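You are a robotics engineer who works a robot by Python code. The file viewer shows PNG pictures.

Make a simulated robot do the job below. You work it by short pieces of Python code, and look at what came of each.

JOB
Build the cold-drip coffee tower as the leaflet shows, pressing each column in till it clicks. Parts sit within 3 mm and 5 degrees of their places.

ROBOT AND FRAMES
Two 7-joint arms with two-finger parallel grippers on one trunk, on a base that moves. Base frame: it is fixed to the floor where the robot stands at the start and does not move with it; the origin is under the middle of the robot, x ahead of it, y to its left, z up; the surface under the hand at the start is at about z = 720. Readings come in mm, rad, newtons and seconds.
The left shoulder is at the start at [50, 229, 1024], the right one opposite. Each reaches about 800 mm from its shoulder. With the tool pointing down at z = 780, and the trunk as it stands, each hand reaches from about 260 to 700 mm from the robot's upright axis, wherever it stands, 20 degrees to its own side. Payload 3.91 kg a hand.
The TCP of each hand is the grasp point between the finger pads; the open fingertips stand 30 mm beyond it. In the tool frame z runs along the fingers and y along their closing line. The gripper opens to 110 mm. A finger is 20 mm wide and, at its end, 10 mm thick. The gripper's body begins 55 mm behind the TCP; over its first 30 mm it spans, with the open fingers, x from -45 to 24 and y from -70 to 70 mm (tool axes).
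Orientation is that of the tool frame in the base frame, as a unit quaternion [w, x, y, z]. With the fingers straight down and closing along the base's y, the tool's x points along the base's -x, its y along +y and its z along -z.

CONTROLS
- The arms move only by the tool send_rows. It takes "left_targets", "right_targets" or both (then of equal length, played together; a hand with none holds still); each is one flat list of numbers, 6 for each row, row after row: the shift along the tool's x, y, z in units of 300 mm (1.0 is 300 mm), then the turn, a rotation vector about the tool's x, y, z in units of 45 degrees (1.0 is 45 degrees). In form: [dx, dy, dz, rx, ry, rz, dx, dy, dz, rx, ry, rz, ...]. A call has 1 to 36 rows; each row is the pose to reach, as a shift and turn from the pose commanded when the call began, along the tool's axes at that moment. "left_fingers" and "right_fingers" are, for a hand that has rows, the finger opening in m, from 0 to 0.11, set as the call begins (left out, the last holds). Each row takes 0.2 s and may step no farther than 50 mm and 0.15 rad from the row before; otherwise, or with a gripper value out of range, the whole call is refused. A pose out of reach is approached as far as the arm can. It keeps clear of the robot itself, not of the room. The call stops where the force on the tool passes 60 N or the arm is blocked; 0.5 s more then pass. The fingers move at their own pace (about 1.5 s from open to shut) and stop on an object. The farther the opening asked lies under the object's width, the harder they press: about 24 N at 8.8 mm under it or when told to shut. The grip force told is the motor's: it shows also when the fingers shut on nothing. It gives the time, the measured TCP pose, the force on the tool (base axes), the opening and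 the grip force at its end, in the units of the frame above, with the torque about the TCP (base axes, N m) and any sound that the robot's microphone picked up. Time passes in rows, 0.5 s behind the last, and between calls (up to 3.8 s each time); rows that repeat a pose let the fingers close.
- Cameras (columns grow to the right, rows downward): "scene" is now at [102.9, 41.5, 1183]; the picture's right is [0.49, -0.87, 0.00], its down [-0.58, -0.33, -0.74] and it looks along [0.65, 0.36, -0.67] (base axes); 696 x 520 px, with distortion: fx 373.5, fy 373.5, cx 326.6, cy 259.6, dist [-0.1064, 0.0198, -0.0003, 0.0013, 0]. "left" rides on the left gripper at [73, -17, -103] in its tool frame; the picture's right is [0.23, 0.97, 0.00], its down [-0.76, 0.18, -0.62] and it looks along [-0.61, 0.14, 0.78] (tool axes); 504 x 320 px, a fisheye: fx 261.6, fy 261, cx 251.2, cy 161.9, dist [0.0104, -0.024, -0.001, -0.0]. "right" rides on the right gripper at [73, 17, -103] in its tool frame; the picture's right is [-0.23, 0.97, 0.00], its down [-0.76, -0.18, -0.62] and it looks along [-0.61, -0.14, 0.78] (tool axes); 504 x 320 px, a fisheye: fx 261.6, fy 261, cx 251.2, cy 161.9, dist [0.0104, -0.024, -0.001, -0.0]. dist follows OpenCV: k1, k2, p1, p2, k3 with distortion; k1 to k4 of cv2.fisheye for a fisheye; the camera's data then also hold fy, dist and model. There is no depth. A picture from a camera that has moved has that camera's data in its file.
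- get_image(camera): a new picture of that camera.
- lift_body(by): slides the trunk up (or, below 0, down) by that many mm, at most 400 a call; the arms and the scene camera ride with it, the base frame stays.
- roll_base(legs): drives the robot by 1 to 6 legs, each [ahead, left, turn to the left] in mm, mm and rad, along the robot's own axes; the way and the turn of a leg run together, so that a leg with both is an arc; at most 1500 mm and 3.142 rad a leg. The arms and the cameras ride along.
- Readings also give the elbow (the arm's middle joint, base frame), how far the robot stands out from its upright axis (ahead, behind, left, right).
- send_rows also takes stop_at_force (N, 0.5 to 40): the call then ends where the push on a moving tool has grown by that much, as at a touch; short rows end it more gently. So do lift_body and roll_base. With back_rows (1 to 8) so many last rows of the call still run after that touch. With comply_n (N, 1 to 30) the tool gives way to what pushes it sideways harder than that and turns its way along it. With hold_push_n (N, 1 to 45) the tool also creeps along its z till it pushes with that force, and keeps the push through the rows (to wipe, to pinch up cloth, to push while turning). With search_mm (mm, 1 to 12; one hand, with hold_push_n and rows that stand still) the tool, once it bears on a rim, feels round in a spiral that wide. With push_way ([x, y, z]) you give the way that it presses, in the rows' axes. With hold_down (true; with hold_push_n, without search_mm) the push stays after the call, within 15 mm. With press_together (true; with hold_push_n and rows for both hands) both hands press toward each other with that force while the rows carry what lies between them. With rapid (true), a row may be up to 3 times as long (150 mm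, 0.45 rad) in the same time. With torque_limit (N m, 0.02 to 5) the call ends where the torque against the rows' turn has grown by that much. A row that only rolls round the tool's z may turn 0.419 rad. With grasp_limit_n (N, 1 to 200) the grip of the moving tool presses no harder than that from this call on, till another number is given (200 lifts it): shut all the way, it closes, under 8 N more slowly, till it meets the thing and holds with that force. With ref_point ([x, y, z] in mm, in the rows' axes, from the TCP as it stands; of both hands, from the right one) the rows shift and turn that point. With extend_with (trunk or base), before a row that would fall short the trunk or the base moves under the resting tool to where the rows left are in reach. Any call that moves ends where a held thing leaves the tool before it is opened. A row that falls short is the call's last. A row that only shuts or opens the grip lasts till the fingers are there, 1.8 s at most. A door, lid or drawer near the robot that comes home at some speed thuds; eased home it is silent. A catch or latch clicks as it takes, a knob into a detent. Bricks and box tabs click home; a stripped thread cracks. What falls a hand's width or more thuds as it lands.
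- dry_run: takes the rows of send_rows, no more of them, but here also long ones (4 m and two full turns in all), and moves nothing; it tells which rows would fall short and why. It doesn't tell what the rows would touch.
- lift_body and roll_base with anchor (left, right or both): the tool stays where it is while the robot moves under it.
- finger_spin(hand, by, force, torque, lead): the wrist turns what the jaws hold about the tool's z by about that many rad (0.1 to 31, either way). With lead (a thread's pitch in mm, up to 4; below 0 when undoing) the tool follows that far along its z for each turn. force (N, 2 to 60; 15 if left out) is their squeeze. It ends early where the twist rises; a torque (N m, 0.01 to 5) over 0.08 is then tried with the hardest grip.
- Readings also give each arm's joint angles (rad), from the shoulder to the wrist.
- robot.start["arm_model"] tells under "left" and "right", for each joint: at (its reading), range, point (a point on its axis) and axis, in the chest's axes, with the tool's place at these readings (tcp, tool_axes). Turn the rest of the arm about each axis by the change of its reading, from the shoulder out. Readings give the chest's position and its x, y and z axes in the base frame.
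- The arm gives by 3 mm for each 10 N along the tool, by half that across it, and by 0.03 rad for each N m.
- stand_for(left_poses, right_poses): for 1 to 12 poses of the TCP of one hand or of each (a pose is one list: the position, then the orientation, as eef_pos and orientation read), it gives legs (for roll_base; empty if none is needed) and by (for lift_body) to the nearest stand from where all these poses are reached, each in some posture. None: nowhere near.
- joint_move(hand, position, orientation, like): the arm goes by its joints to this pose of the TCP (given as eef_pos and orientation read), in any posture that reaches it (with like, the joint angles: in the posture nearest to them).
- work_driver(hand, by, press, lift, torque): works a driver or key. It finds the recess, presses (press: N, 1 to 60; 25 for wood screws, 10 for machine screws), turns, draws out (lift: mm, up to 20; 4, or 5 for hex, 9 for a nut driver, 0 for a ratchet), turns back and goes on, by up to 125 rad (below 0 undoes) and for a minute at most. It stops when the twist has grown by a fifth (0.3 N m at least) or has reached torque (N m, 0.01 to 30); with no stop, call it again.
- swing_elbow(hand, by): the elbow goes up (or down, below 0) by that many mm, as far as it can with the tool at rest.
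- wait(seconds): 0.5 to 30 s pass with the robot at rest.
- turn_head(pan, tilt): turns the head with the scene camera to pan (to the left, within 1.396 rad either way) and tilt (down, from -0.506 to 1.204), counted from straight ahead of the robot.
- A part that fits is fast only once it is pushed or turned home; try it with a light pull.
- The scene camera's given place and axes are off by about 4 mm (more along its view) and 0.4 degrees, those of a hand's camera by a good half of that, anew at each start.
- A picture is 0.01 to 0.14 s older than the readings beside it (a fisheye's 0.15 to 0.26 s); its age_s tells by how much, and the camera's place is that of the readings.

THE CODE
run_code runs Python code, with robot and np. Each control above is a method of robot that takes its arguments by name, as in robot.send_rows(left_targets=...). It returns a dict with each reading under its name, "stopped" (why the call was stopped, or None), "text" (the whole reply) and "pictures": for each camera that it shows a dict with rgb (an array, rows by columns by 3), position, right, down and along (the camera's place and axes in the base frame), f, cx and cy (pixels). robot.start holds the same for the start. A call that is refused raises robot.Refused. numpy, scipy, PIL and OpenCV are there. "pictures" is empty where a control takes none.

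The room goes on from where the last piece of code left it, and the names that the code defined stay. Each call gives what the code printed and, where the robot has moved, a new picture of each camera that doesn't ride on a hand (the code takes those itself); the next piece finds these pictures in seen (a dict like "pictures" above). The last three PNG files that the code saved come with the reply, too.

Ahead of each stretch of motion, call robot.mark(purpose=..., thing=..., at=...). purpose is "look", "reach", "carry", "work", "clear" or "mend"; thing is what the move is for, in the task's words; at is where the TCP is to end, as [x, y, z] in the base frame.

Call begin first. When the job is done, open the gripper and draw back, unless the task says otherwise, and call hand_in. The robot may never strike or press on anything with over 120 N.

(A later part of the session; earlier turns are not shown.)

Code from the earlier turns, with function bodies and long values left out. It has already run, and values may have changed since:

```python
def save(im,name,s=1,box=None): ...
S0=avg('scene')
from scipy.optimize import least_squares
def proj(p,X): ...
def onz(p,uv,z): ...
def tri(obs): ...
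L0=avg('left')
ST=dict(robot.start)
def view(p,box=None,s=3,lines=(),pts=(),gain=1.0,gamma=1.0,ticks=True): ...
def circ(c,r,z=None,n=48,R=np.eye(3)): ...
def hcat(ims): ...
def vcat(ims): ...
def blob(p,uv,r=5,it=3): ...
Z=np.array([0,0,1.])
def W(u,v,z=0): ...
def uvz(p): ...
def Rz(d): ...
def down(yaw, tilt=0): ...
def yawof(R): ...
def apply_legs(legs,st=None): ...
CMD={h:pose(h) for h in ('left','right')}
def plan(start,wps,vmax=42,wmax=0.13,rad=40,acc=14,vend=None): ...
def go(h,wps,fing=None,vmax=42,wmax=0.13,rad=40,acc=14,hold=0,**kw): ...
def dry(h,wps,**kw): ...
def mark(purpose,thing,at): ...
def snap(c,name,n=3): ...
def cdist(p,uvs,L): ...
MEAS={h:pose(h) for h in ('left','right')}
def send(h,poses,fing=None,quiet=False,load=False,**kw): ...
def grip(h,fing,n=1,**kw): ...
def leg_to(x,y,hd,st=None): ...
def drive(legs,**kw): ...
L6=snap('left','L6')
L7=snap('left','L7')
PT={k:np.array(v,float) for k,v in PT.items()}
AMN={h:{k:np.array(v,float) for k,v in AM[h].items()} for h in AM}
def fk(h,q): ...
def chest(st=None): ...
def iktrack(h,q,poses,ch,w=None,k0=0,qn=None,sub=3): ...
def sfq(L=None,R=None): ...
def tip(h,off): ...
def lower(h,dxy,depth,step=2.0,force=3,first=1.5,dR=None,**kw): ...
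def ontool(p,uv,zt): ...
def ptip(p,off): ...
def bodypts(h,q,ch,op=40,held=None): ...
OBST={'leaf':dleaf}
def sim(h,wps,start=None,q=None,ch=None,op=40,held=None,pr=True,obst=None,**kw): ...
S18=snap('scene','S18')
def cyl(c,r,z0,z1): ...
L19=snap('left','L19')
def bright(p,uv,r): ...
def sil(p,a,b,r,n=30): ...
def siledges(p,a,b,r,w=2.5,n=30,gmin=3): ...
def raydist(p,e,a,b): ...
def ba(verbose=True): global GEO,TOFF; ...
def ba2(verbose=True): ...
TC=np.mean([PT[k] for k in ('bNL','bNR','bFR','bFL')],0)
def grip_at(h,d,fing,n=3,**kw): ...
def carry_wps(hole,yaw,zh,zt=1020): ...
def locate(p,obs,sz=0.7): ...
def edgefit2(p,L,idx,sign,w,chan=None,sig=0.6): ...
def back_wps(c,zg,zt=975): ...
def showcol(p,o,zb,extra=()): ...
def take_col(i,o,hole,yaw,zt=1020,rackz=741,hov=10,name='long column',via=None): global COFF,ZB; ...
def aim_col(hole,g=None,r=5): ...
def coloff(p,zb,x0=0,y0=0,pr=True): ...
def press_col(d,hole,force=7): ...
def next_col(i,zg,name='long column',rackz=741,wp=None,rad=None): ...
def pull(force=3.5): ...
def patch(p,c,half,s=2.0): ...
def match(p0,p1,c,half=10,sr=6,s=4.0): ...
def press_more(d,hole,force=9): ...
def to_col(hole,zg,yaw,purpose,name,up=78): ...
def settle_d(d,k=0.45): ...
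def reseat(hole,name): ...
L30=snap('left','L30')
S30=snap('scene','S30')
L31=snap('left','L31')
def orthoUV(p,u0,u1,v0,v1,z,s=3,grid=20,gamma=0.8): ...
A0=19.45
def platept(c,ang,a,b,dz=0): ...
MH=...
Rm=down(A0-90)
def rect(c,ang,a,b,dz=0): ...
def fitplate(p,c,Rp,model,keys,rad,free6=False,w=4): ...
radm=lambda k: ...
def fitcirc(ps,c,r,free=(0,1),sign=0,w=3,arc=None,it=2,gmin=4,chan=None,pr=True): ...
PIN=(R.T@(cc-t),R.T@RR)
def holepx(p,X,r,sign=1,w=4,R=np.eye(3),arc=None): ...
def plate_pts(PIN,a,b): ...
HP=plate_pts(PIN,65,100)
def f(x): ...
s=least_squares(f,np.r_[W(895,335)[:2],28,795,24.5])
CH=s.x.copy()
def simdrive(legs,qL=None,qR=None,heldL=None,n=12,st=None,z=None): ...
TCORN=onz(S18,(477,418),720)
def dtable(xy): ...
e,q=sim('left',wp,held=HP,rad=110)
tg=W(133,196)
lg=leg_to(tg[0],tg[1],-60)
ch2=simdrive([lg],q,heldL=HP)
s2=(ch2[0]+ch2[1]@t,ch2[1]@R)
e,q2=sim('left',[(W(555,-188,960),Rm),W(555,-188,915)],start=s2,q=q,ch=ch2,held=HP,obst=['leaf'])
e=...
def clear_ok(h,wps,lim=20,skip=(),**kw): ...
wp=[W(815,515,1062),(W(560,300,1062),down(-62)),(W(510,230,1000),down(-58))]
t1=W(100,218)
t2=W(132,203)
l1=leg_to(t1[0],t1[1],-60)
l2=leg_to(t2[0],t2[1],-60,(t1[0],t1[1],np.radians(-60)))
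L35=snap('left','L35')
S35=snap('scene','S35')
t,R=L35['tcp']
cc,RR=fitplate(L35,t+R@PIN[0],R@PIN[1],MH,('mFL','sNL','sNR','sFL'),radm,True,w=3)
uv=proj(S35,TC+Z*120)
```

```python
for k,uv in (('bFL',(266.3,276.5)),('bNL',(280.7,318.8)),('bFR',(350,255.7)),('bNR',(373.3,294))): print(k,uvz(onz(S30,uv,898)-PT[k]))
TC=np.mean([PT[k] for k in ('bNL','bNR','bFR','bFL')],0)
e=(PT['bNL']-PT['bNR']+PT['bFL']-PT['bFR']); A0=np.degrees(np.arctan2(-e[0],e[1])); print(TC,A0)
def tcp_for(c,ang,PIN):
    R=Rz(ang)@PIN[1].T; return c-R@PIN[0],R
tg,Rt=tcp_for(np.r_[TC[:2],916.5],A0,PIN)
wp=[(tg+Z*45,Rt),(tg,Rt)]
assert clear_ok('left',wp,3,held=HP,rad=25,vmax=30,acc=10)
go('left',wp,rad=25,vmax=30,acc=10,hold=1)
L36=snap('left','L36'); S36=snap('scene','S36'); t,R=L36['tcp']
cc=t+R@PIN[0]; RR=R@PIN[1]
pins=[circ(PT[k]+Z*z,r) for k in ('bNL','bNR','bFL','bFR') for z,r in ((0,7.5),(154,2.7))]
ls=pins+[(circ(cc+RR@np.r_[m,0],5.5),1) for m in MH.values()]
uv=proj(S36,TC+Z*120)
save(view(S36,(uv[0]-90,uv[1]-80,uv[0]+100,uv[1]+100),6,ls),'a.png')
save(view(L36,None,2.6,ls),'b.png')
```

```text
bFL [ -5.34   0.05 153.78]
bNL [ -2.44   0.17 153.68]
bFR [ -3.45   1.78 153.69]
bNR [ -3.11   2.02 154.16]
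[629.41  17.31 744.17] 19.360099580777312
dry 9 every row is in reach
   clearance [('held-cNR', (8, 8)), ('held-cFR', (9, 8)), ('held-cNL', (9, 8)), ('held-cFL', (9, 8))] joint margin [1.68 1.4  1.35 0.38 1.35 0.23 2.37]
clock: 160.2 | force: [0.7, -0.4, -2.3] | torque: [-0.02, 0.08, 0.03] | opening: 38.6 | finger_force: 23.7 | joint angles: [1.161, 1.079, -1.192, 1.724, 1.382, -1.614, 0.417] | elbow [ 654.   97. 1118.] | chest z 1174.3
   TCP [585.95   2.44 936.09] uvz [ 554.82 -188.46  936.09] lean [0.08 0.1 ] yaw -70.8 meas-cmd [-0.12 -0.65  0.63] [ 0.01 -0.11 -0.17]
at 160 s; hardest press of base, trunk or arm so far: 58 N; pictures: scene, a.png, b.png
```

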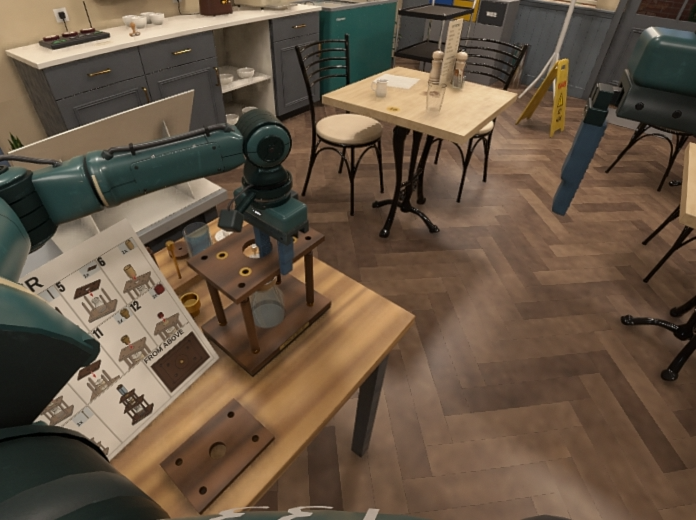

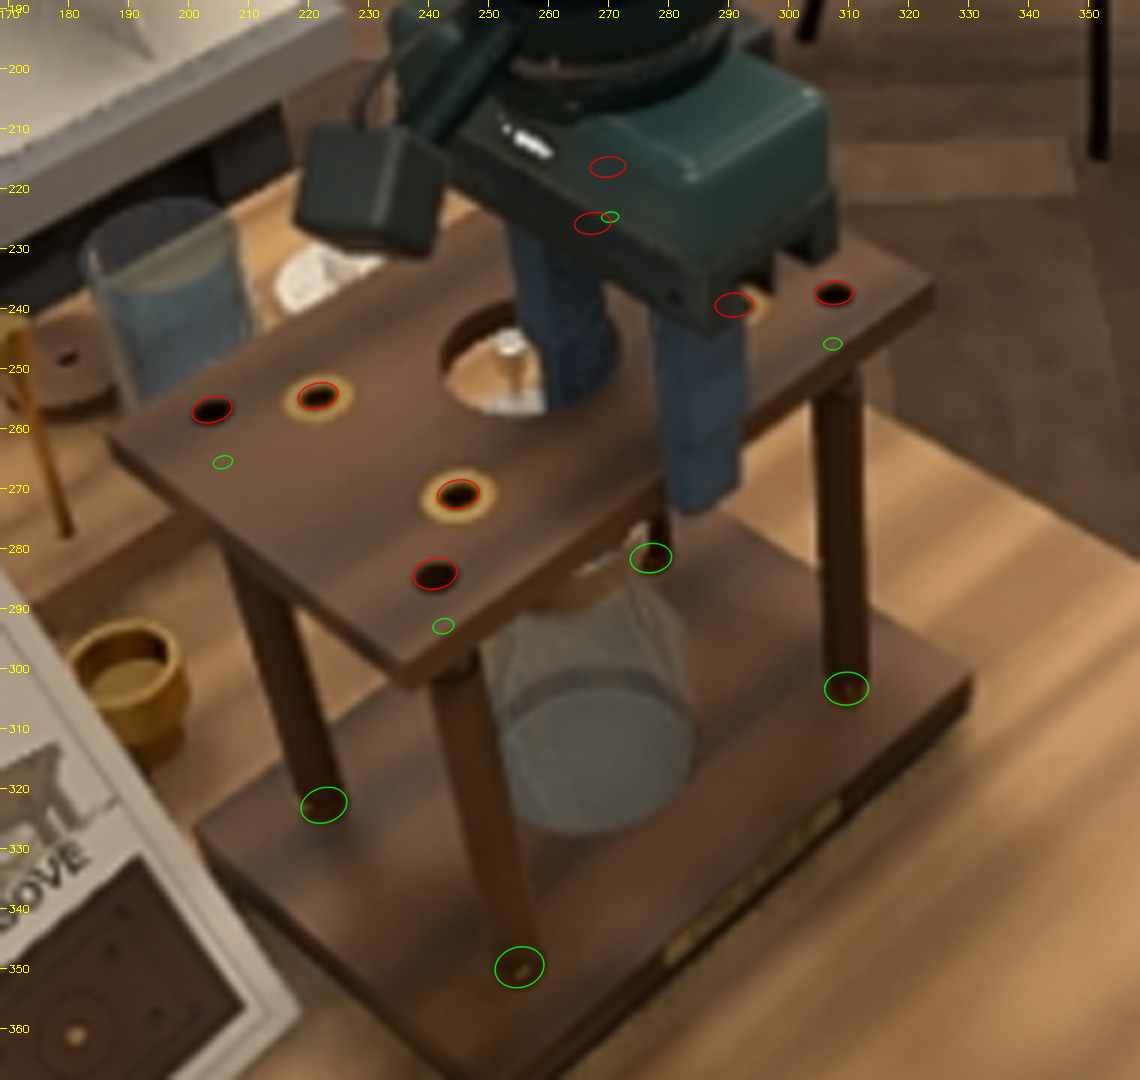

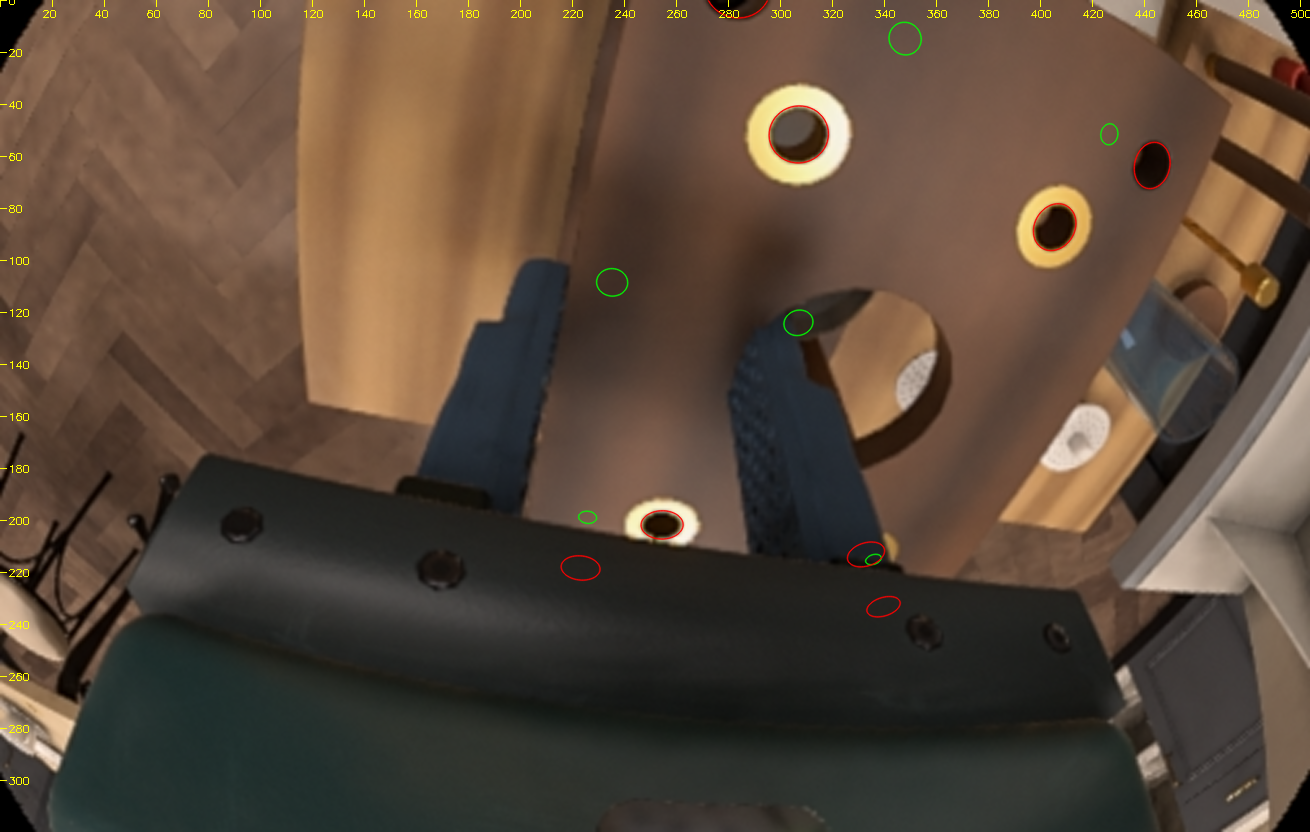

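```python
locate(S36,[(PT[k],blob(S36,proj(S36,PT[k]),6.5)) for k in ('t1','t2','t3','t4')])
es=[]
for k in ('mNL','mFL','mNR','sNL','sFL'):
    X=cc+RR@np.r_[MH[k],0]; uv,_=holepx(S36,X,radm(k),w=2); es.append(onz(S36,uv,X[2])-X); print(k,uvz(es[-1]))
print('plate(cam pose)-target',uvz(cc-TC),'avg pose',uvz(tip('left',PIN[0])-TC),'scene',uvz(cc+np.mean(es,0)-TC),'yaw',np.degrees(np.arctan2(RR[1,0],RR[0,0]))-A0)
for k in ('bNL','bNR','bFL'):
    a=PT[k]+Z*15; b=PT[k]+Z*105; E=siledges(S36,a,b,7.5); print(k,[np.median(raydist(S36,e,a,b)).round(2) for e in E])
d=-((tip('left',PIN[0])-TC)+(cc+np.mean(es,0)-TC))[:2]/2; print(d); assert np.abs(d).max()<2
p,R=CMD['left']; d=d*0.7; R=Rz(0.1)@R
send('left',[(p+np.r_[d,-z],R) for z in np.arange(2,30,2.3)],stop_at_force=6)
L37=snap('left','L37'); S37=snap('scene','S37'); t,R=L37['tcp']
cc,RR=fitplate(L37,t+R@PIN[0],R@PIN[1],MH,('sNL','sNR','sFL'),radm,False,w=3); print('plate in tool',R.T@(cc-t))
uv=proj(S37,TC+Z*120)
save(view(S37,(uv[0]-90,uv[1]-80,uv[0]+100,uv[1]+100),6),'a.png')
save(view(L37,None,2),'b.png')
```

```text
locate dp [ 0.52  0.11 -0.07] res [-0.04 -0.04  0.01 -0.01 -0.09 -0.08  0.12  0.13]
mNL [-0.8   0.82  0.  ]
mFL [-0.82  0.57  0.  ]
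mNR [-0.39  0.8  -0.  ]
sNL [-0.38  0.4  -0.  ]
sFL [-0.39  0.46  0.  ]
plate(cam pose)-target [ -0.23  -1.02 173.04] avg pose [ -0.29  -0.72 173.04] scene [ -0.79  -0.41 173.04] yaw -0.17329770592466076
bNL [np.float64(7.5), np.float64(7.32)]
bNR [np.float64(7.5), np.float64(7.9)]
bFL [np.float64(7.5), np.float64(7.86)]
[0.32 0.71]
clock: 163.0 | force: [-0.3, -0.3, 1.3] | torque: [-0.01, 0.05, -0.01] | opening: 38.6 | finger_force: 24.0 | joint angles: [1.122, 1.073, -1.201, 1.71, 1.36, -1.571, 0.412] | stopped in row 12 (left hand): the force on the tool changed by as much as was asked; the commanded pose now lies on the row's line, as far along as the tool got | elbow [ 655.   98. 1112.] | chest z 1174.2
   TCP [586.66   2.71 915.65] uvz [ 555.58 -188.43  915.65] lean [-0.05  0.  ] yaw -70.5 meas-cmd [ 0.42 -0.55  9.47] [-0.1   0.08  0.13]
plate [ 603.01 -189.3   896.38] yaw 19.45 tilt [0.05 0.08] res [ 0.  -0.1  0.   0.1 -0.1  0. ] r [5.4 5.  5.3]
plate in tool [-1.09 45.55 18.88]
at 163 s; hardest press of base, trunk or arm so far: 58 N; pictures: scene, a.png, b.png
```

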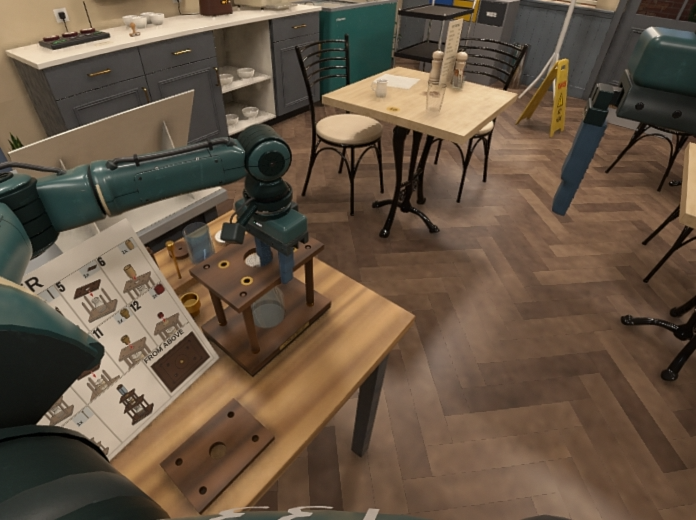

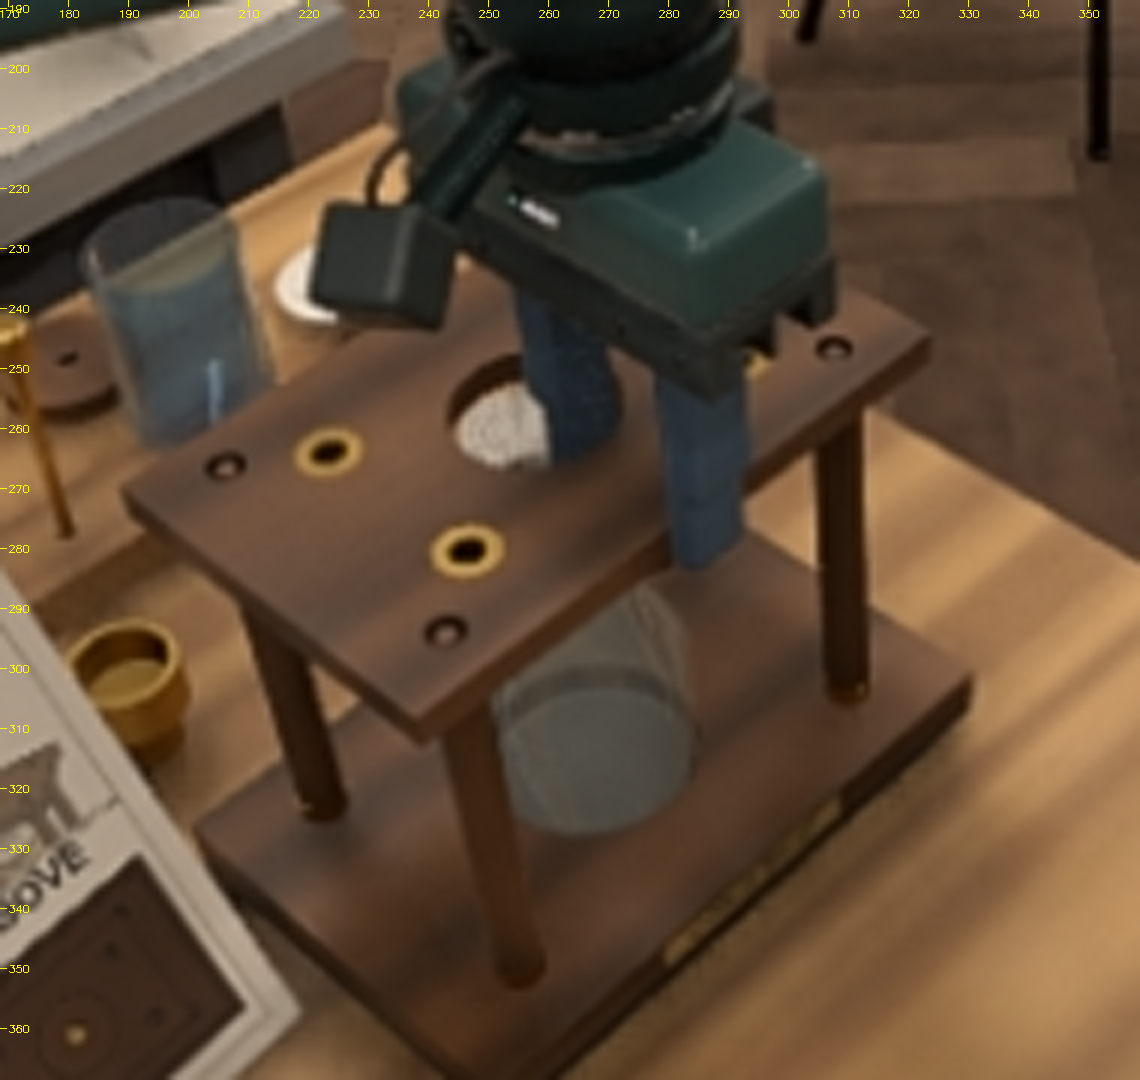

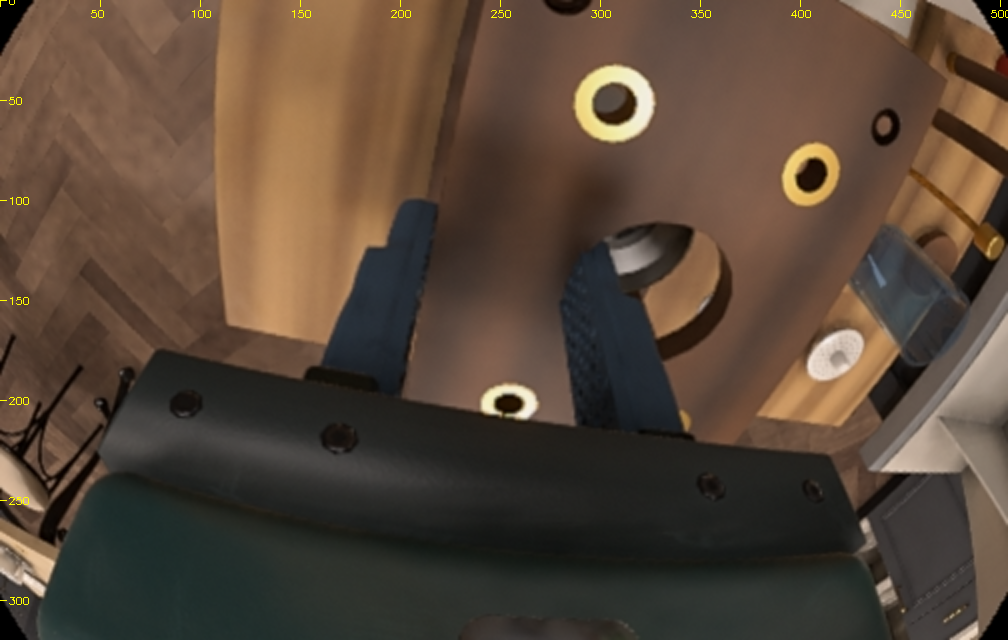

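```python
MT=np.r_[TC[:2],896.3]
def boxd(c,ang,a,b,z0,z1):
    def f(X):
        Y=(np.atleast_2d(X)-np.r_[c[:2],(z0+z1)/2])@Rz(ang); q=np.abs(Y)-[a,b,(z1-z0)/2]
        return np.linalg.norm(q.clip(0),axis=1)+np.minimum(q.max(1),0)
    return f
for k in ('cNL','cNR','cFL','cFR','carafe'): OBST.pop(k)
OBST['tower1']=boxd(TC,A0,68,103,720,897)
p=CMD['left'][0]; Rc=down(-45)
wp=[(p+Z*45,CMD['left'][1]),W(640,-110,1070),(np.r_[CH[:2],1060],Rc),(np.r_[CH[:2],855],Rc)]
assert clear_ok('left',wp,25,skip=('fing-tower1','fing-chamber'),op=56,rad=[20,80,120])
sim('left',wp+[np.r_[CH[:2],800]],op=80,rad=[20,80,120,0]); dry('left',wp+[np.r_[CH[:2],800]],rad=[20,80,120,0])
mark('clear','middle shelf',p+Z*45); grip('left',54)
mark('reach','coffee chamber',np.r_[CH[:2],803])
go('left',wp,rad=[20,80,120],hold=1)
L38=snap('left','L38'); S38=snap('scene','S38')
ls=[circ(CH[:2],CH[2],CH[3]),circ(CH[:2],CH[4],720)]
save(view(L38,(180,20,320,170),7,ls),'a.png')
cc,RR=fitplate(S38,MT,Rz(A0),MH,('sNL','sNR','sFL','sFR'),radm,False,w=2)
uv=proj(S38,TC+Z*120)
save(view(S38,(uv[0]-90,uv[1]-80,uv[0]+100,uv[1]+100),6),'b.png')
```

```text
dry 24 every row is in reach
   clearance [('fing-leaf', (46, 12)), ('elbow-leaf', (80, 0)), ('body-tower1', (82, 0)), ('fore2-leaf', (83, 23))] joint margin [1.26 0.35 0.5  0.65 1.13 0.17 2.14]
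25 rows; q [ 1.91  2.05 -2.34  0.86  1.76 -1.12 -0.91] margin [1.05 0.35 0.22 0.65 1.1  0.17 2.09] err 0.0 elbow [ 622.  363. 1117.] 
     {'fing-chamber': (8, 23), 'fing-tower1': (-6, 0)}
dry 25 every row is in reach
clock: 163.6 | force: [0.7, -0.6, 0.2] | mean force: [0.28, -0.56, 0.0] | torque: [0.03, -0.01, 0.02] | opening: 53.4 | finger_force: 0.1 | joint angles: [1.121, 1.077, -1.201, 1.712, 1.36, -1.569, 0.41] | elbow [ 656.   98. 1111.] | chest z 1174.3
   TCP [586.41   4.13 915.16] uvz [ 555.8  -187.01  915.16] lean [0.04 0.14] yaw -70.6 meas-cmd [-0.25  1.41 -0.49] [ 0.14 -0.1  -0.16]
clock: 168.8 | force: [-0.3, 0.1, -1.0] | torque: [-0.05, 0.01, 0.0] | opening: 53.4 | finger_force: 0.0 | joint angles: [1.709, 2.093, -2.066, 0.983, 1.726, -1.222, -0.86] | elbow [ 614.  382. 1147.] | chest z 1174.1
   TCP [737.49 600.47 856.94] uvz [892.81 327.65 856.94] lean [-0.04  0.02] yaw -45.2 meas-cmd [0.95 0.63 1.94] [ 0.02  0.04 -0.17]
plate [ 600.7  -188.81  896.28] yaw 19.33 tilt [-0.  0.] res [ 0.  -0.1  0.  -0.  -0.   0.1  0.   0. ] r [4.9 4.8 4.8 4.7]
at 169 s; hardest press of base, trunk or arm so far: 58 N; pictures: scene, a.png, b.png
```

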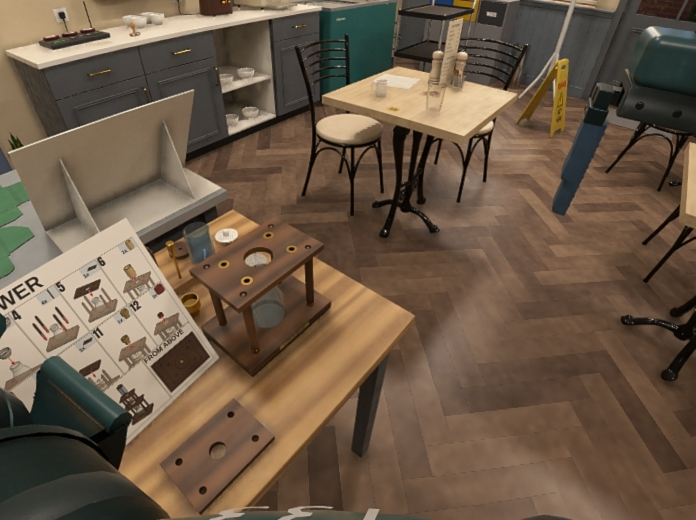

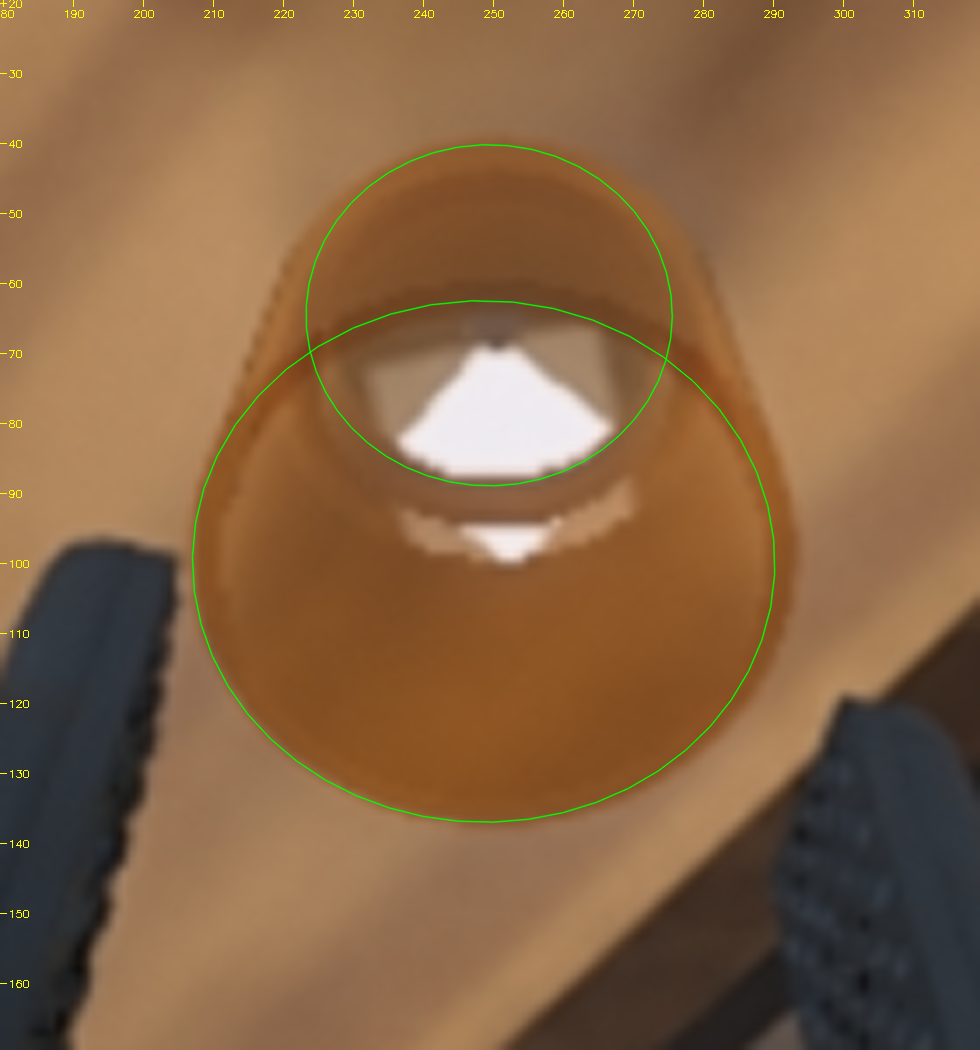

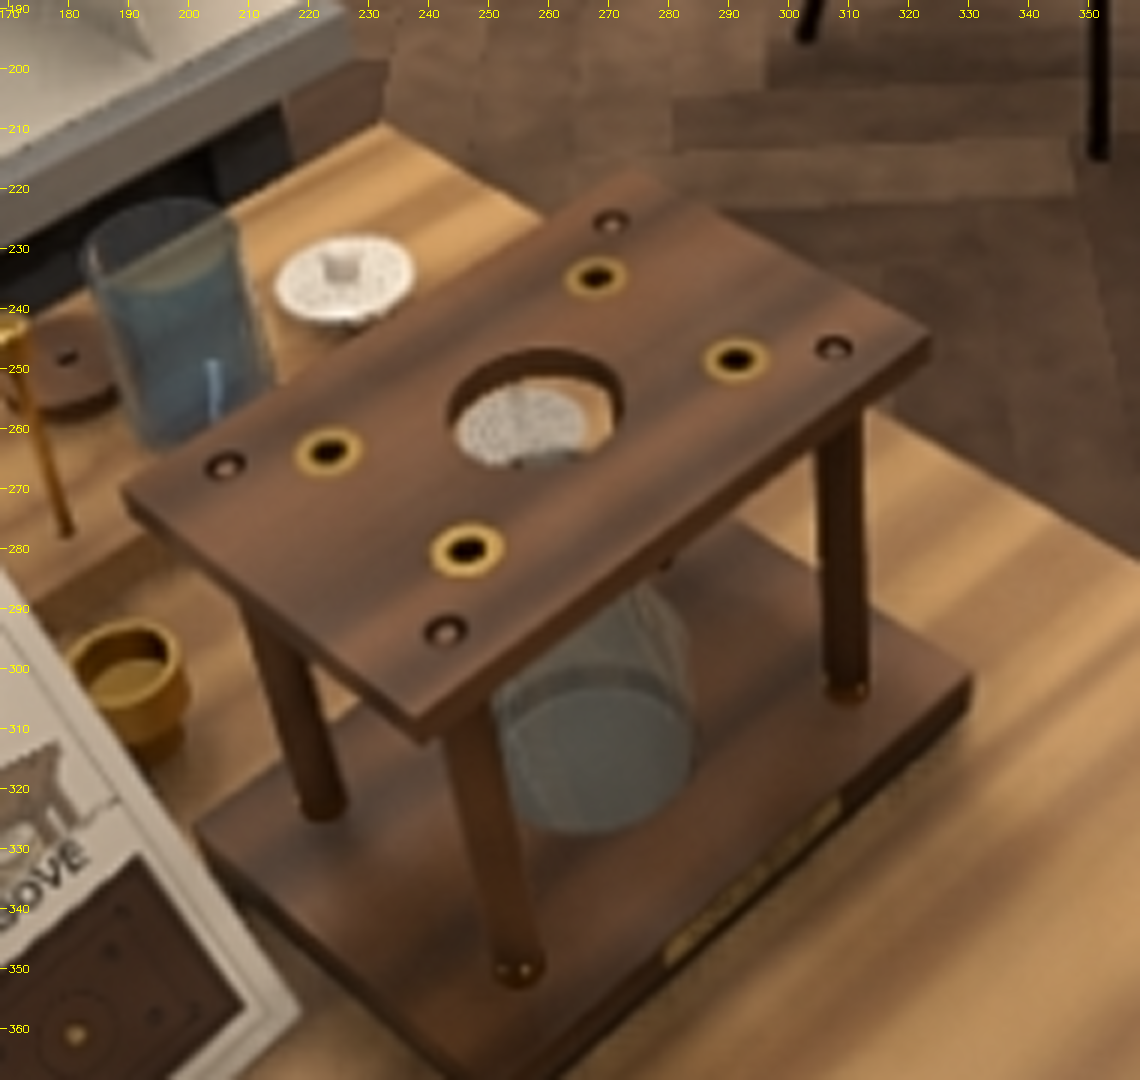

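```python
x=fitcirc([L38,L31],np.r_[CH[:2],802],28.2,(0,1,2,3),sign=1,chan=(0,0.5,1),arc=(80,280),w=4)
x=fitcirc([L38],x[:3],x[3],(0,1,3),sign=1,chan=(0,0.5,1),arc=(80,280),w=3)
xb=fitcirc([L38],np.r_[x[:2],732],x[3],(2,),sign=1,chan=(0,0.5,1),arc=(-60,60),w=3)
CHR=x[3]; CHT=x[2]
t,R=L38['tcp']; d=x[:2]-t[:2]; print(d); assert np.abs(d).max()<4
p,R=CMD['left']; zs=[1,3.5,8,14,22,32,42,50,54,55]
send('left',[(p+np.r_[d*min(1,z/10)*0.8,-z],R) for z in zs],fing=76)
grip('left',49)
L39=snap('left','L39'); t,R=L39['tcp']; zg=MEAS['left'][0][2]
x=fitcirc([L39],np.r_[t[:2],t[2]-zg+CHT],CHR,(0,1),sign=1,chan=(0,0.5,1),arc=(140,220),w=6)
xb2=fitcirc([L39],np.r_[t[:2],t[2]-zg+xb[2]],CHR,(0,1),sign=1,chan=(0,0.5,1),arc=(-75,75),w=4)
print(R.T@(x[:3]-t),R.T@(xb2[:3]-t))
save(view(L39,(160,40,340,220),5,[circ(x[:3],CHR),circ(xb2[:3],CHR)]),'a.png')
```

```text
circle [735.03 602.   805.36  28.09] uv [890.97 329.9 ] n 80 med res 0.18
circle [735.19 601.9  805.36  28.02] uv [891.1  329.76] n 40 med res 0.09
circle [735.19 601.9  744.    28.02] uv [891.1  329.76] n 23 med res 0.12
[-2.69  1.86]
clock: 171.3 | force: [-0.5, -0.3, -0.2] | torque: [0.02, 0.01, -0.01] | opening: 75.6 | finger_force: 0.0 | joint angles: [1.918, 2.059, -2.334, 0.859, 1.752, -1.124, -0.92] | elbow [ 621.  365. 1114.] | chest z 1174.0
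   TCP [734.57 602.41 799.76] uvz [890.68 330.43 799.76] lean [-0.03 -0.02] yaw -45.1 meas-cmd [-0.29  0.76 -1.21] [-0.03  0.01 -0.04]
clock: 172.0 | force: [0.5, 0.3, 1.5] | mean force: [0.05, 0.22, -0.03] | torque: [0.02, -0.01, 0.0] | opening: 56.7 | finger_force: 18.8 | joint angles: [1.915, 2.059, -2.33, 0.862, 1.751, -1.124, -0.92] | elbow [ 619.  364. 1118.] | chest z 1174.0
   TCP [734.4  602.38 800.29] uvz [890.5  330.47 800.29] lean [ 0.01 -0.04] yaw -45.1 meas-cmd [-0.37  0.48 -0.28] [-0.04 -0.03 -0.05]
circle [732.48 602.1  805.15  28.02] uv [888.6  330.82] n 11 med res 0.1
circle [733.27 601.88 743.79  28.02] uv [889.27 330.36] n 25 med res 0.41
[ 1.38 -0.91 -5.07] [ 0.7  -0.48 56.29]
at 172 s; hardest press of base, trunk or arm so far: 58 N; pictures: scene, a.png
```

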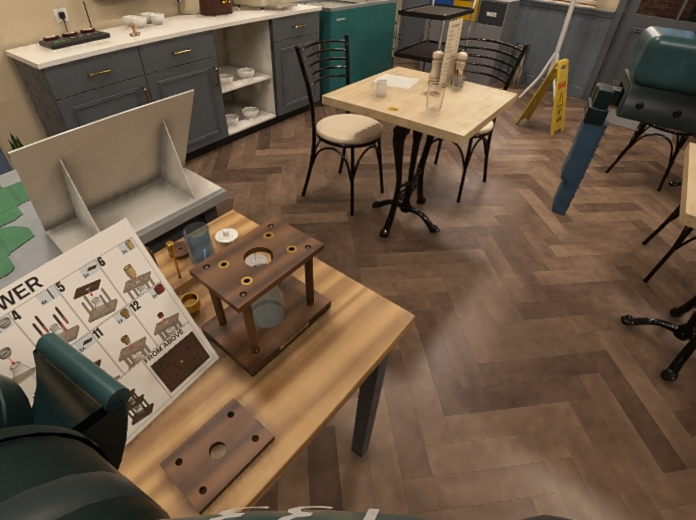

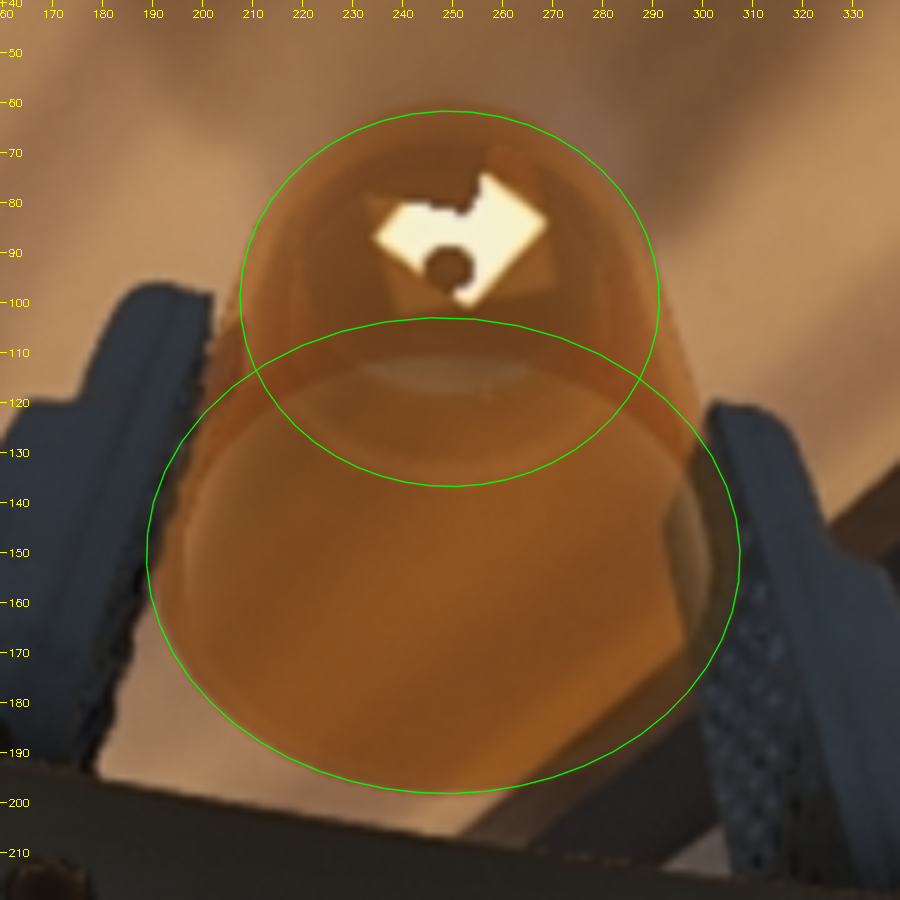

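```python
CHO=ontool(L39,(249.3,93.3),zg-723); print(CHO); ZBc=zg-720
OBST.pop('chamber')
HC=([[0,0,z] for z in (0,25,52)],31)
p=CMD['left'][0]; Rc=down(-70); tg=np.r_[MT[:2],896.3+ZBc+9]-Rc@[CHO[0],CHO[1],0]
wp=[(p+Z*50,CMD['left'][1]),W(880,290,1020),W(830,-150,1020),(np.r_[tg[:2],1020],Rc),(tg,Rc)]; rad=[20,100,100,22]
assert clear_ok('left',wp,25,skip=('held-tower1',),op=57,held=HC,rad=rad)
mark('carry','coffee chamber',tg-Z*24)
go('left',wp,rad=rad,hold=1)
L40=snap('left','L40'); S40=snap('scene','S40'); t,R=L40['tcp']
cc,RR=fitplate(L40,MT,Rz(A0),MH,('sNL','sFL'),radm,False,w=4)
ls=[circ(cc,25.5),(circ(t+R@[CHO[0],CHO[1],ZBc],24.5,R=R),1),(circ(t+R@CHO,3.5,R=R),1)]+[circ(cc+RR@np.r_[m,0],5) for m in MH.values()]
uv=proj(S40,MT)
save(hcat([view(L40,(150,0,350,220),4,ls),view(S40,(uv[0]-35,uv[1]-60,uv[0]+35,uv[1]+25),9,[circ(MT,25.5),ls[1]])]),'a.png')
print(cc-ptip(L40,CHO))
```

```text
[-2.23 -0.02 77.29]
dry 24 every row is in reach
   clearance [('fing-leaf', (44, 13)), ('fore2-leaf', (52, 0)), ('held-leaf', (53, 14)), ('fore1-leaf', (54, 0))] joint margin [1.1  0.4  0.28 0.85 1.11 0.24 2.1 ]
clock: 177.3 | force: [-0.7, -0.6, -1.5] | torque: [0.02, 0.0, 0.0] | opening: 56.7 | finger_force: 19.8 | joint angles: [1.342, 1.155, -1.271, 1.658, 1.484, -1.669, 0.309] | elbow [ 666.  108. 1147.] | chest z 1173.8
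   TCP [625.72  21.82 984.75] uvz [ 598.74 -183.08  984.75] lean [0.15 0.14] yaw -69.9 meas-cmd [-2.94  2.41 -0.84] [ 0.14 -0.15  0.06]
plate [ 602.32 -187.79  895.62] yaw 19.53 tilt [-0. -0.] res [-0.  0.  0.  0.] r [5.4 5.2]
[  2.74  -1.3  -11.69]
at 177 s; hardest press of base, trunk or arm so far: 58 N; pictures: scene, a.png
```

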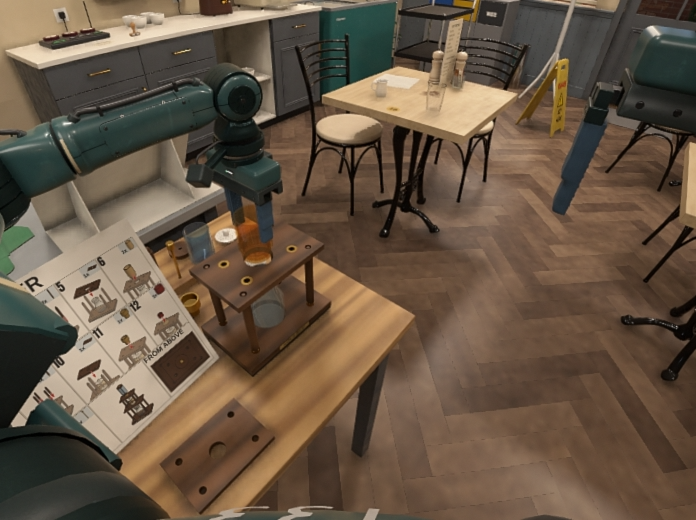

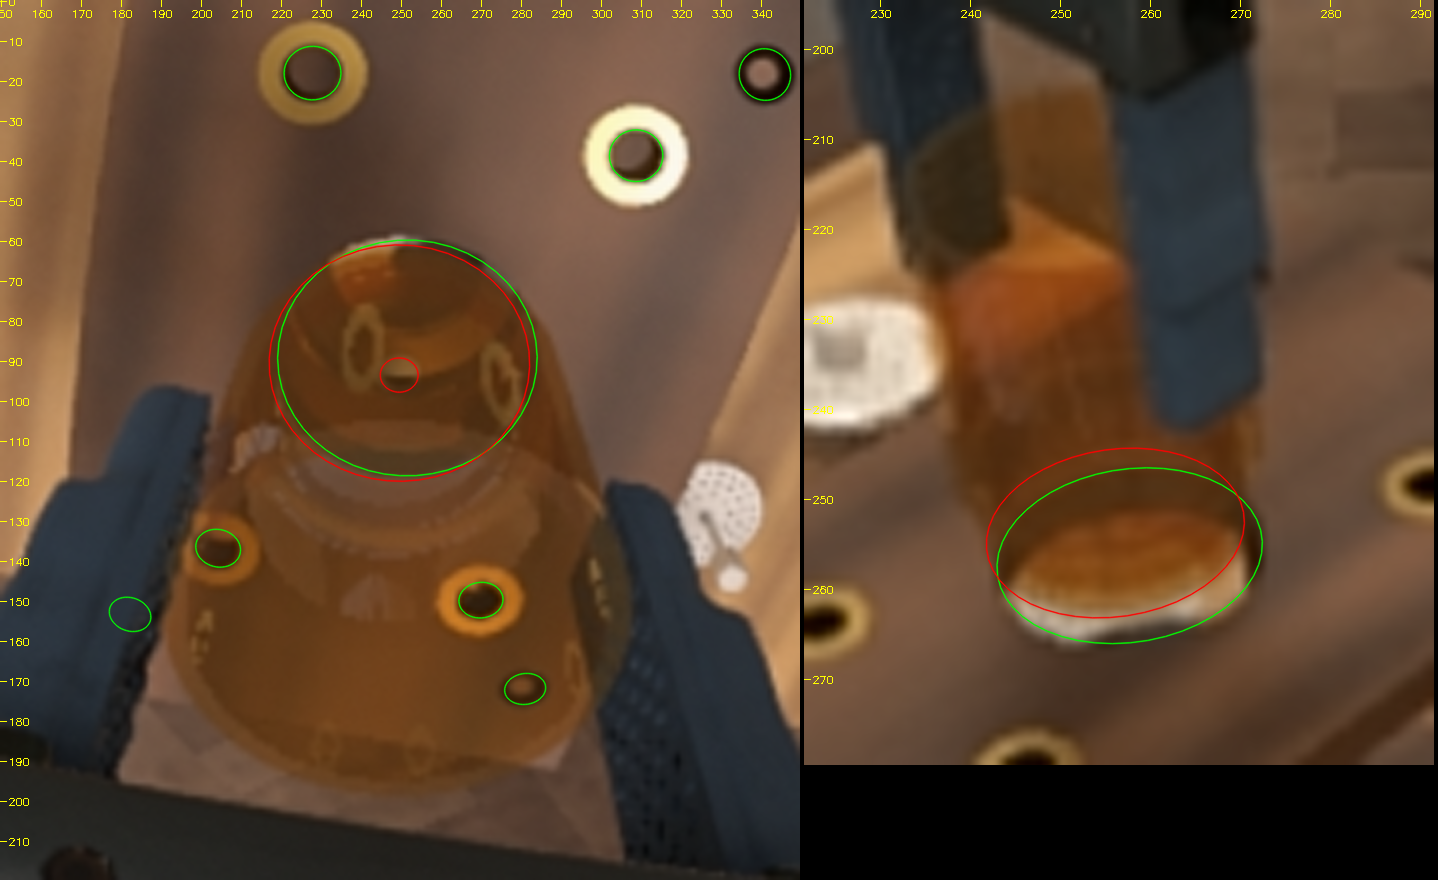

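```python
d=settle_d(cc-ptip(L40,CHO),0.3)
p,R=CMD['left']
send('left',[(p+np.r_[d[:2]*0.8,-2.5],R),(p+np.r_[d[:2],-5],R),(p+np.r_[d[:2],-5.5],R)])
L41=snap('left','L41')
cc,RR=fitplate(L41,MT,Rz(A0),MH,('sNL','sFL','sFR'),radm,False,w=4); d=cc-ptip(L41,CHO); print(d)
assert np.abs(d[:2]).max()<2.5
lower('left',d*0.85,30,first=0.7,step=2.3,force=4)
L42=snap('left','L42'); S42=snap('scene','S42'); t,R=L42['tcp']
cc,RR=fitplate(L42,MT,Rz(A0),MH,('sNL','sFL'),radm,False,w=4); print('off',cc-ptip(L42,CHO),'depth',896.3-tip('left',[0,0,ZBc])[2])
save(hcat([view(L42,(150,0,350,220),4),view(S42,(uv[0]-35,uv[1]-50,uv[0]+35,uv[1]+35),9)]),'a.png')
```

```text
corrected delta [  1.86  -0.58 -11.69]
clock: 178.2 | force: [-0.2, 0.2, -1.1] | torque: [-0.01, -0.01, 0.04] | opening: 56.7 | finger_force: 19.3 | joint angles: [1.332, 1.15, -1.274, 1.644, 1.477, -1.655, 0.298] | elbow [ 663.  107. 1144.] | chest z 1173.2
   TCP [628.97  19.55 979.31] uvz [ 601.07 -186.29  979.31] lean [0.08 0.09] yaw -70.0 meas-cmd [-0.82  0.11 -0.57] [ 0.05 -0.04 -0.03]
plate [ 600.37 -189.21  896.45] yaw 19.37 tilt [ 0. -0.] res [ 0.  -0.1 -0.   0.1  0.   0. ] r [5.4 5.2 5.2]
[-0.34 -0.65 -6.37]
clock: 181.3 | force: [0.4, -0.1, 0.1] | torque: [0.02, 0.06, -0.02] | opening: 56.7 | finger_force: 19.3 | joint angles: [1.29, 1.141, -1.285, 1.63, 1.454, -1.606, 0.293] | stopped in row 13 (left hand): the force on the tool changed by as much as was asked; the commanded pose now lies on the row's line, as far along as the tool got | elbow [ 663.  107. 1140.] | chest z 1173.2
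   TCP [630.15  18.7  957.85] uvz [ 601.9  -187.47  957.85] lean [0.16 0.15] yaw -70.0 meas-cmd [ 0.81 -0.2   8.09] [ 0.1  -0.12 -0.02]
plate [ 602.23 -188.74  896.82] yaw 19.44 tilt [-0. -0.] res [-0.  0. -0.  0.] r [5.4 5.3]
off [-0.89  1.2  16.21] depth 18.736242359665084
at 181 s; hardest press of base, trunk or arm so far: 58 N; pictures: scene, a.png
```

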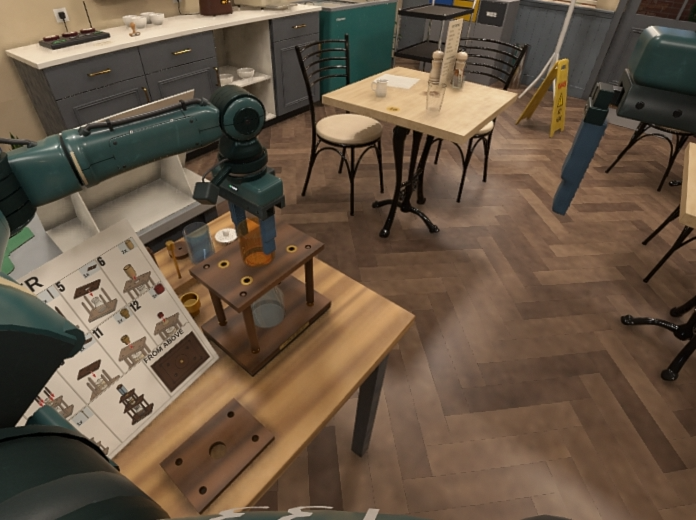

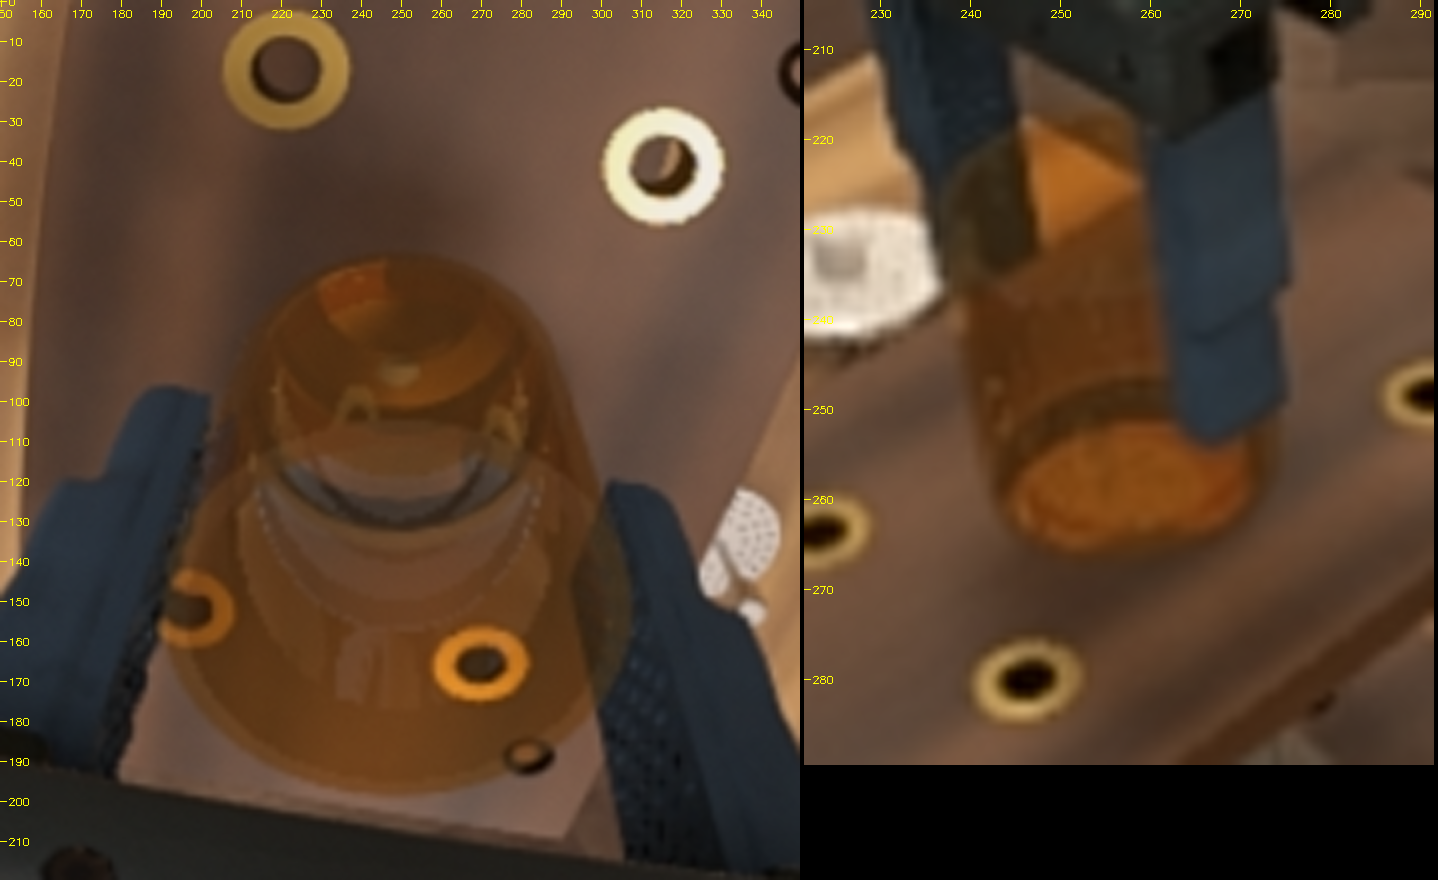

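```python
TPC=np.mean([PT[k] for k in ('t1','t2','t3','t4')],0); e=PT['t1']-PT['t2']+PT['t4']-PT['t3']; TPA=np.degrees(np.arctan2(-e[0],e[1])); print(uvz(TPC),TPA)
save(vcat([hcat([orthoUV(q,400,535,-45,135,731.4,3.8,10) for q in qs]) for qs in ((L6,S18),(L0,S38))]),'a.png')
save(orthoUV(S38,-400,1500,-2000,-100,0,0.55,100),'b.png')
X,r=tri([(S18,(341.3,280.3)),(S0,(530.3,236)),(L42,(333,135))]); print('filter',uvz(X),r)
X,r=tri([(S18,(341.8,265)),(S0,(538,218)),(L42,(338,152)),(L40,(332.7,144))]); print('filter knob',uvz(X),r)
X,r=tri([(S18,(326.3,239.5)),(S0,(524.5,194)),(S38,(225.3,231)),(L36,(416,172))]); print('shower knob',uvz(X),r)
X,r=tri([(L19,(455,67)),(L30,(259.3,180.7)),(S38,(180,248.2))]); print('lid',uvz(X),r)
X,r=tri([(L19,(352.5,13)),(L30,(278.7,110))]); print('seal',uvz(X),r)
X,r=tri([(L19,(358,158.5)),(S18,(256.5,296)),(L7,(385.5,148))]); print('valve',uvz(X),r)
X,r=tri([(L19,(439,149.5)),(S18,(259.5,236)),(S0,(461,159.3)),(L36,(486,112))]); print('needle',uvz(X),r)
```

```text
[465.86  46.39 731.38] 19.39006251376978
filter [ 769.61 -299.09  710.2 ] [array([-0.2, -0.8]), array([-1. ,  0.6]), array([-0.9,  0.7])]
filter knob [ 762.62 -295.93  762.09] [array([-0.2,  0.5]), array([-0.3, -0.1]), array([-0.5,  0.2]), array([0.5, 0.7])]
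shower knob [ 876.84 -299.42  746.28] [array([-0.3,  0.5]), array([-0.1,  0.2]), array([-0. ,  0.2]), array([0.4, 1.3])]
lid [ 925.32 -190.84  732.66] [array([-0.3, -1.9]), array([-1.3,  0.7]), array([-0.3,  0. ])]
seal [914.4   -1.25 742.91] [array([-2. , -1.9]), array([-1. ,  1.3])]
valve [737.63 -98.19 758.38] [array([0.3, 0.1]), array([-0.3,  0.1]), array([-0.2, -0.2])]
needle [ 827.39 -134.01  837.25] [array([-0.8, -0.5]), array([0.4, 0.7]), array([ 0.1, -0.7]), array([0.5, 0.8])]
at 181 s; hardest press of base, trunk or arm so far: 58 N; pictures: a.png, b.png
```

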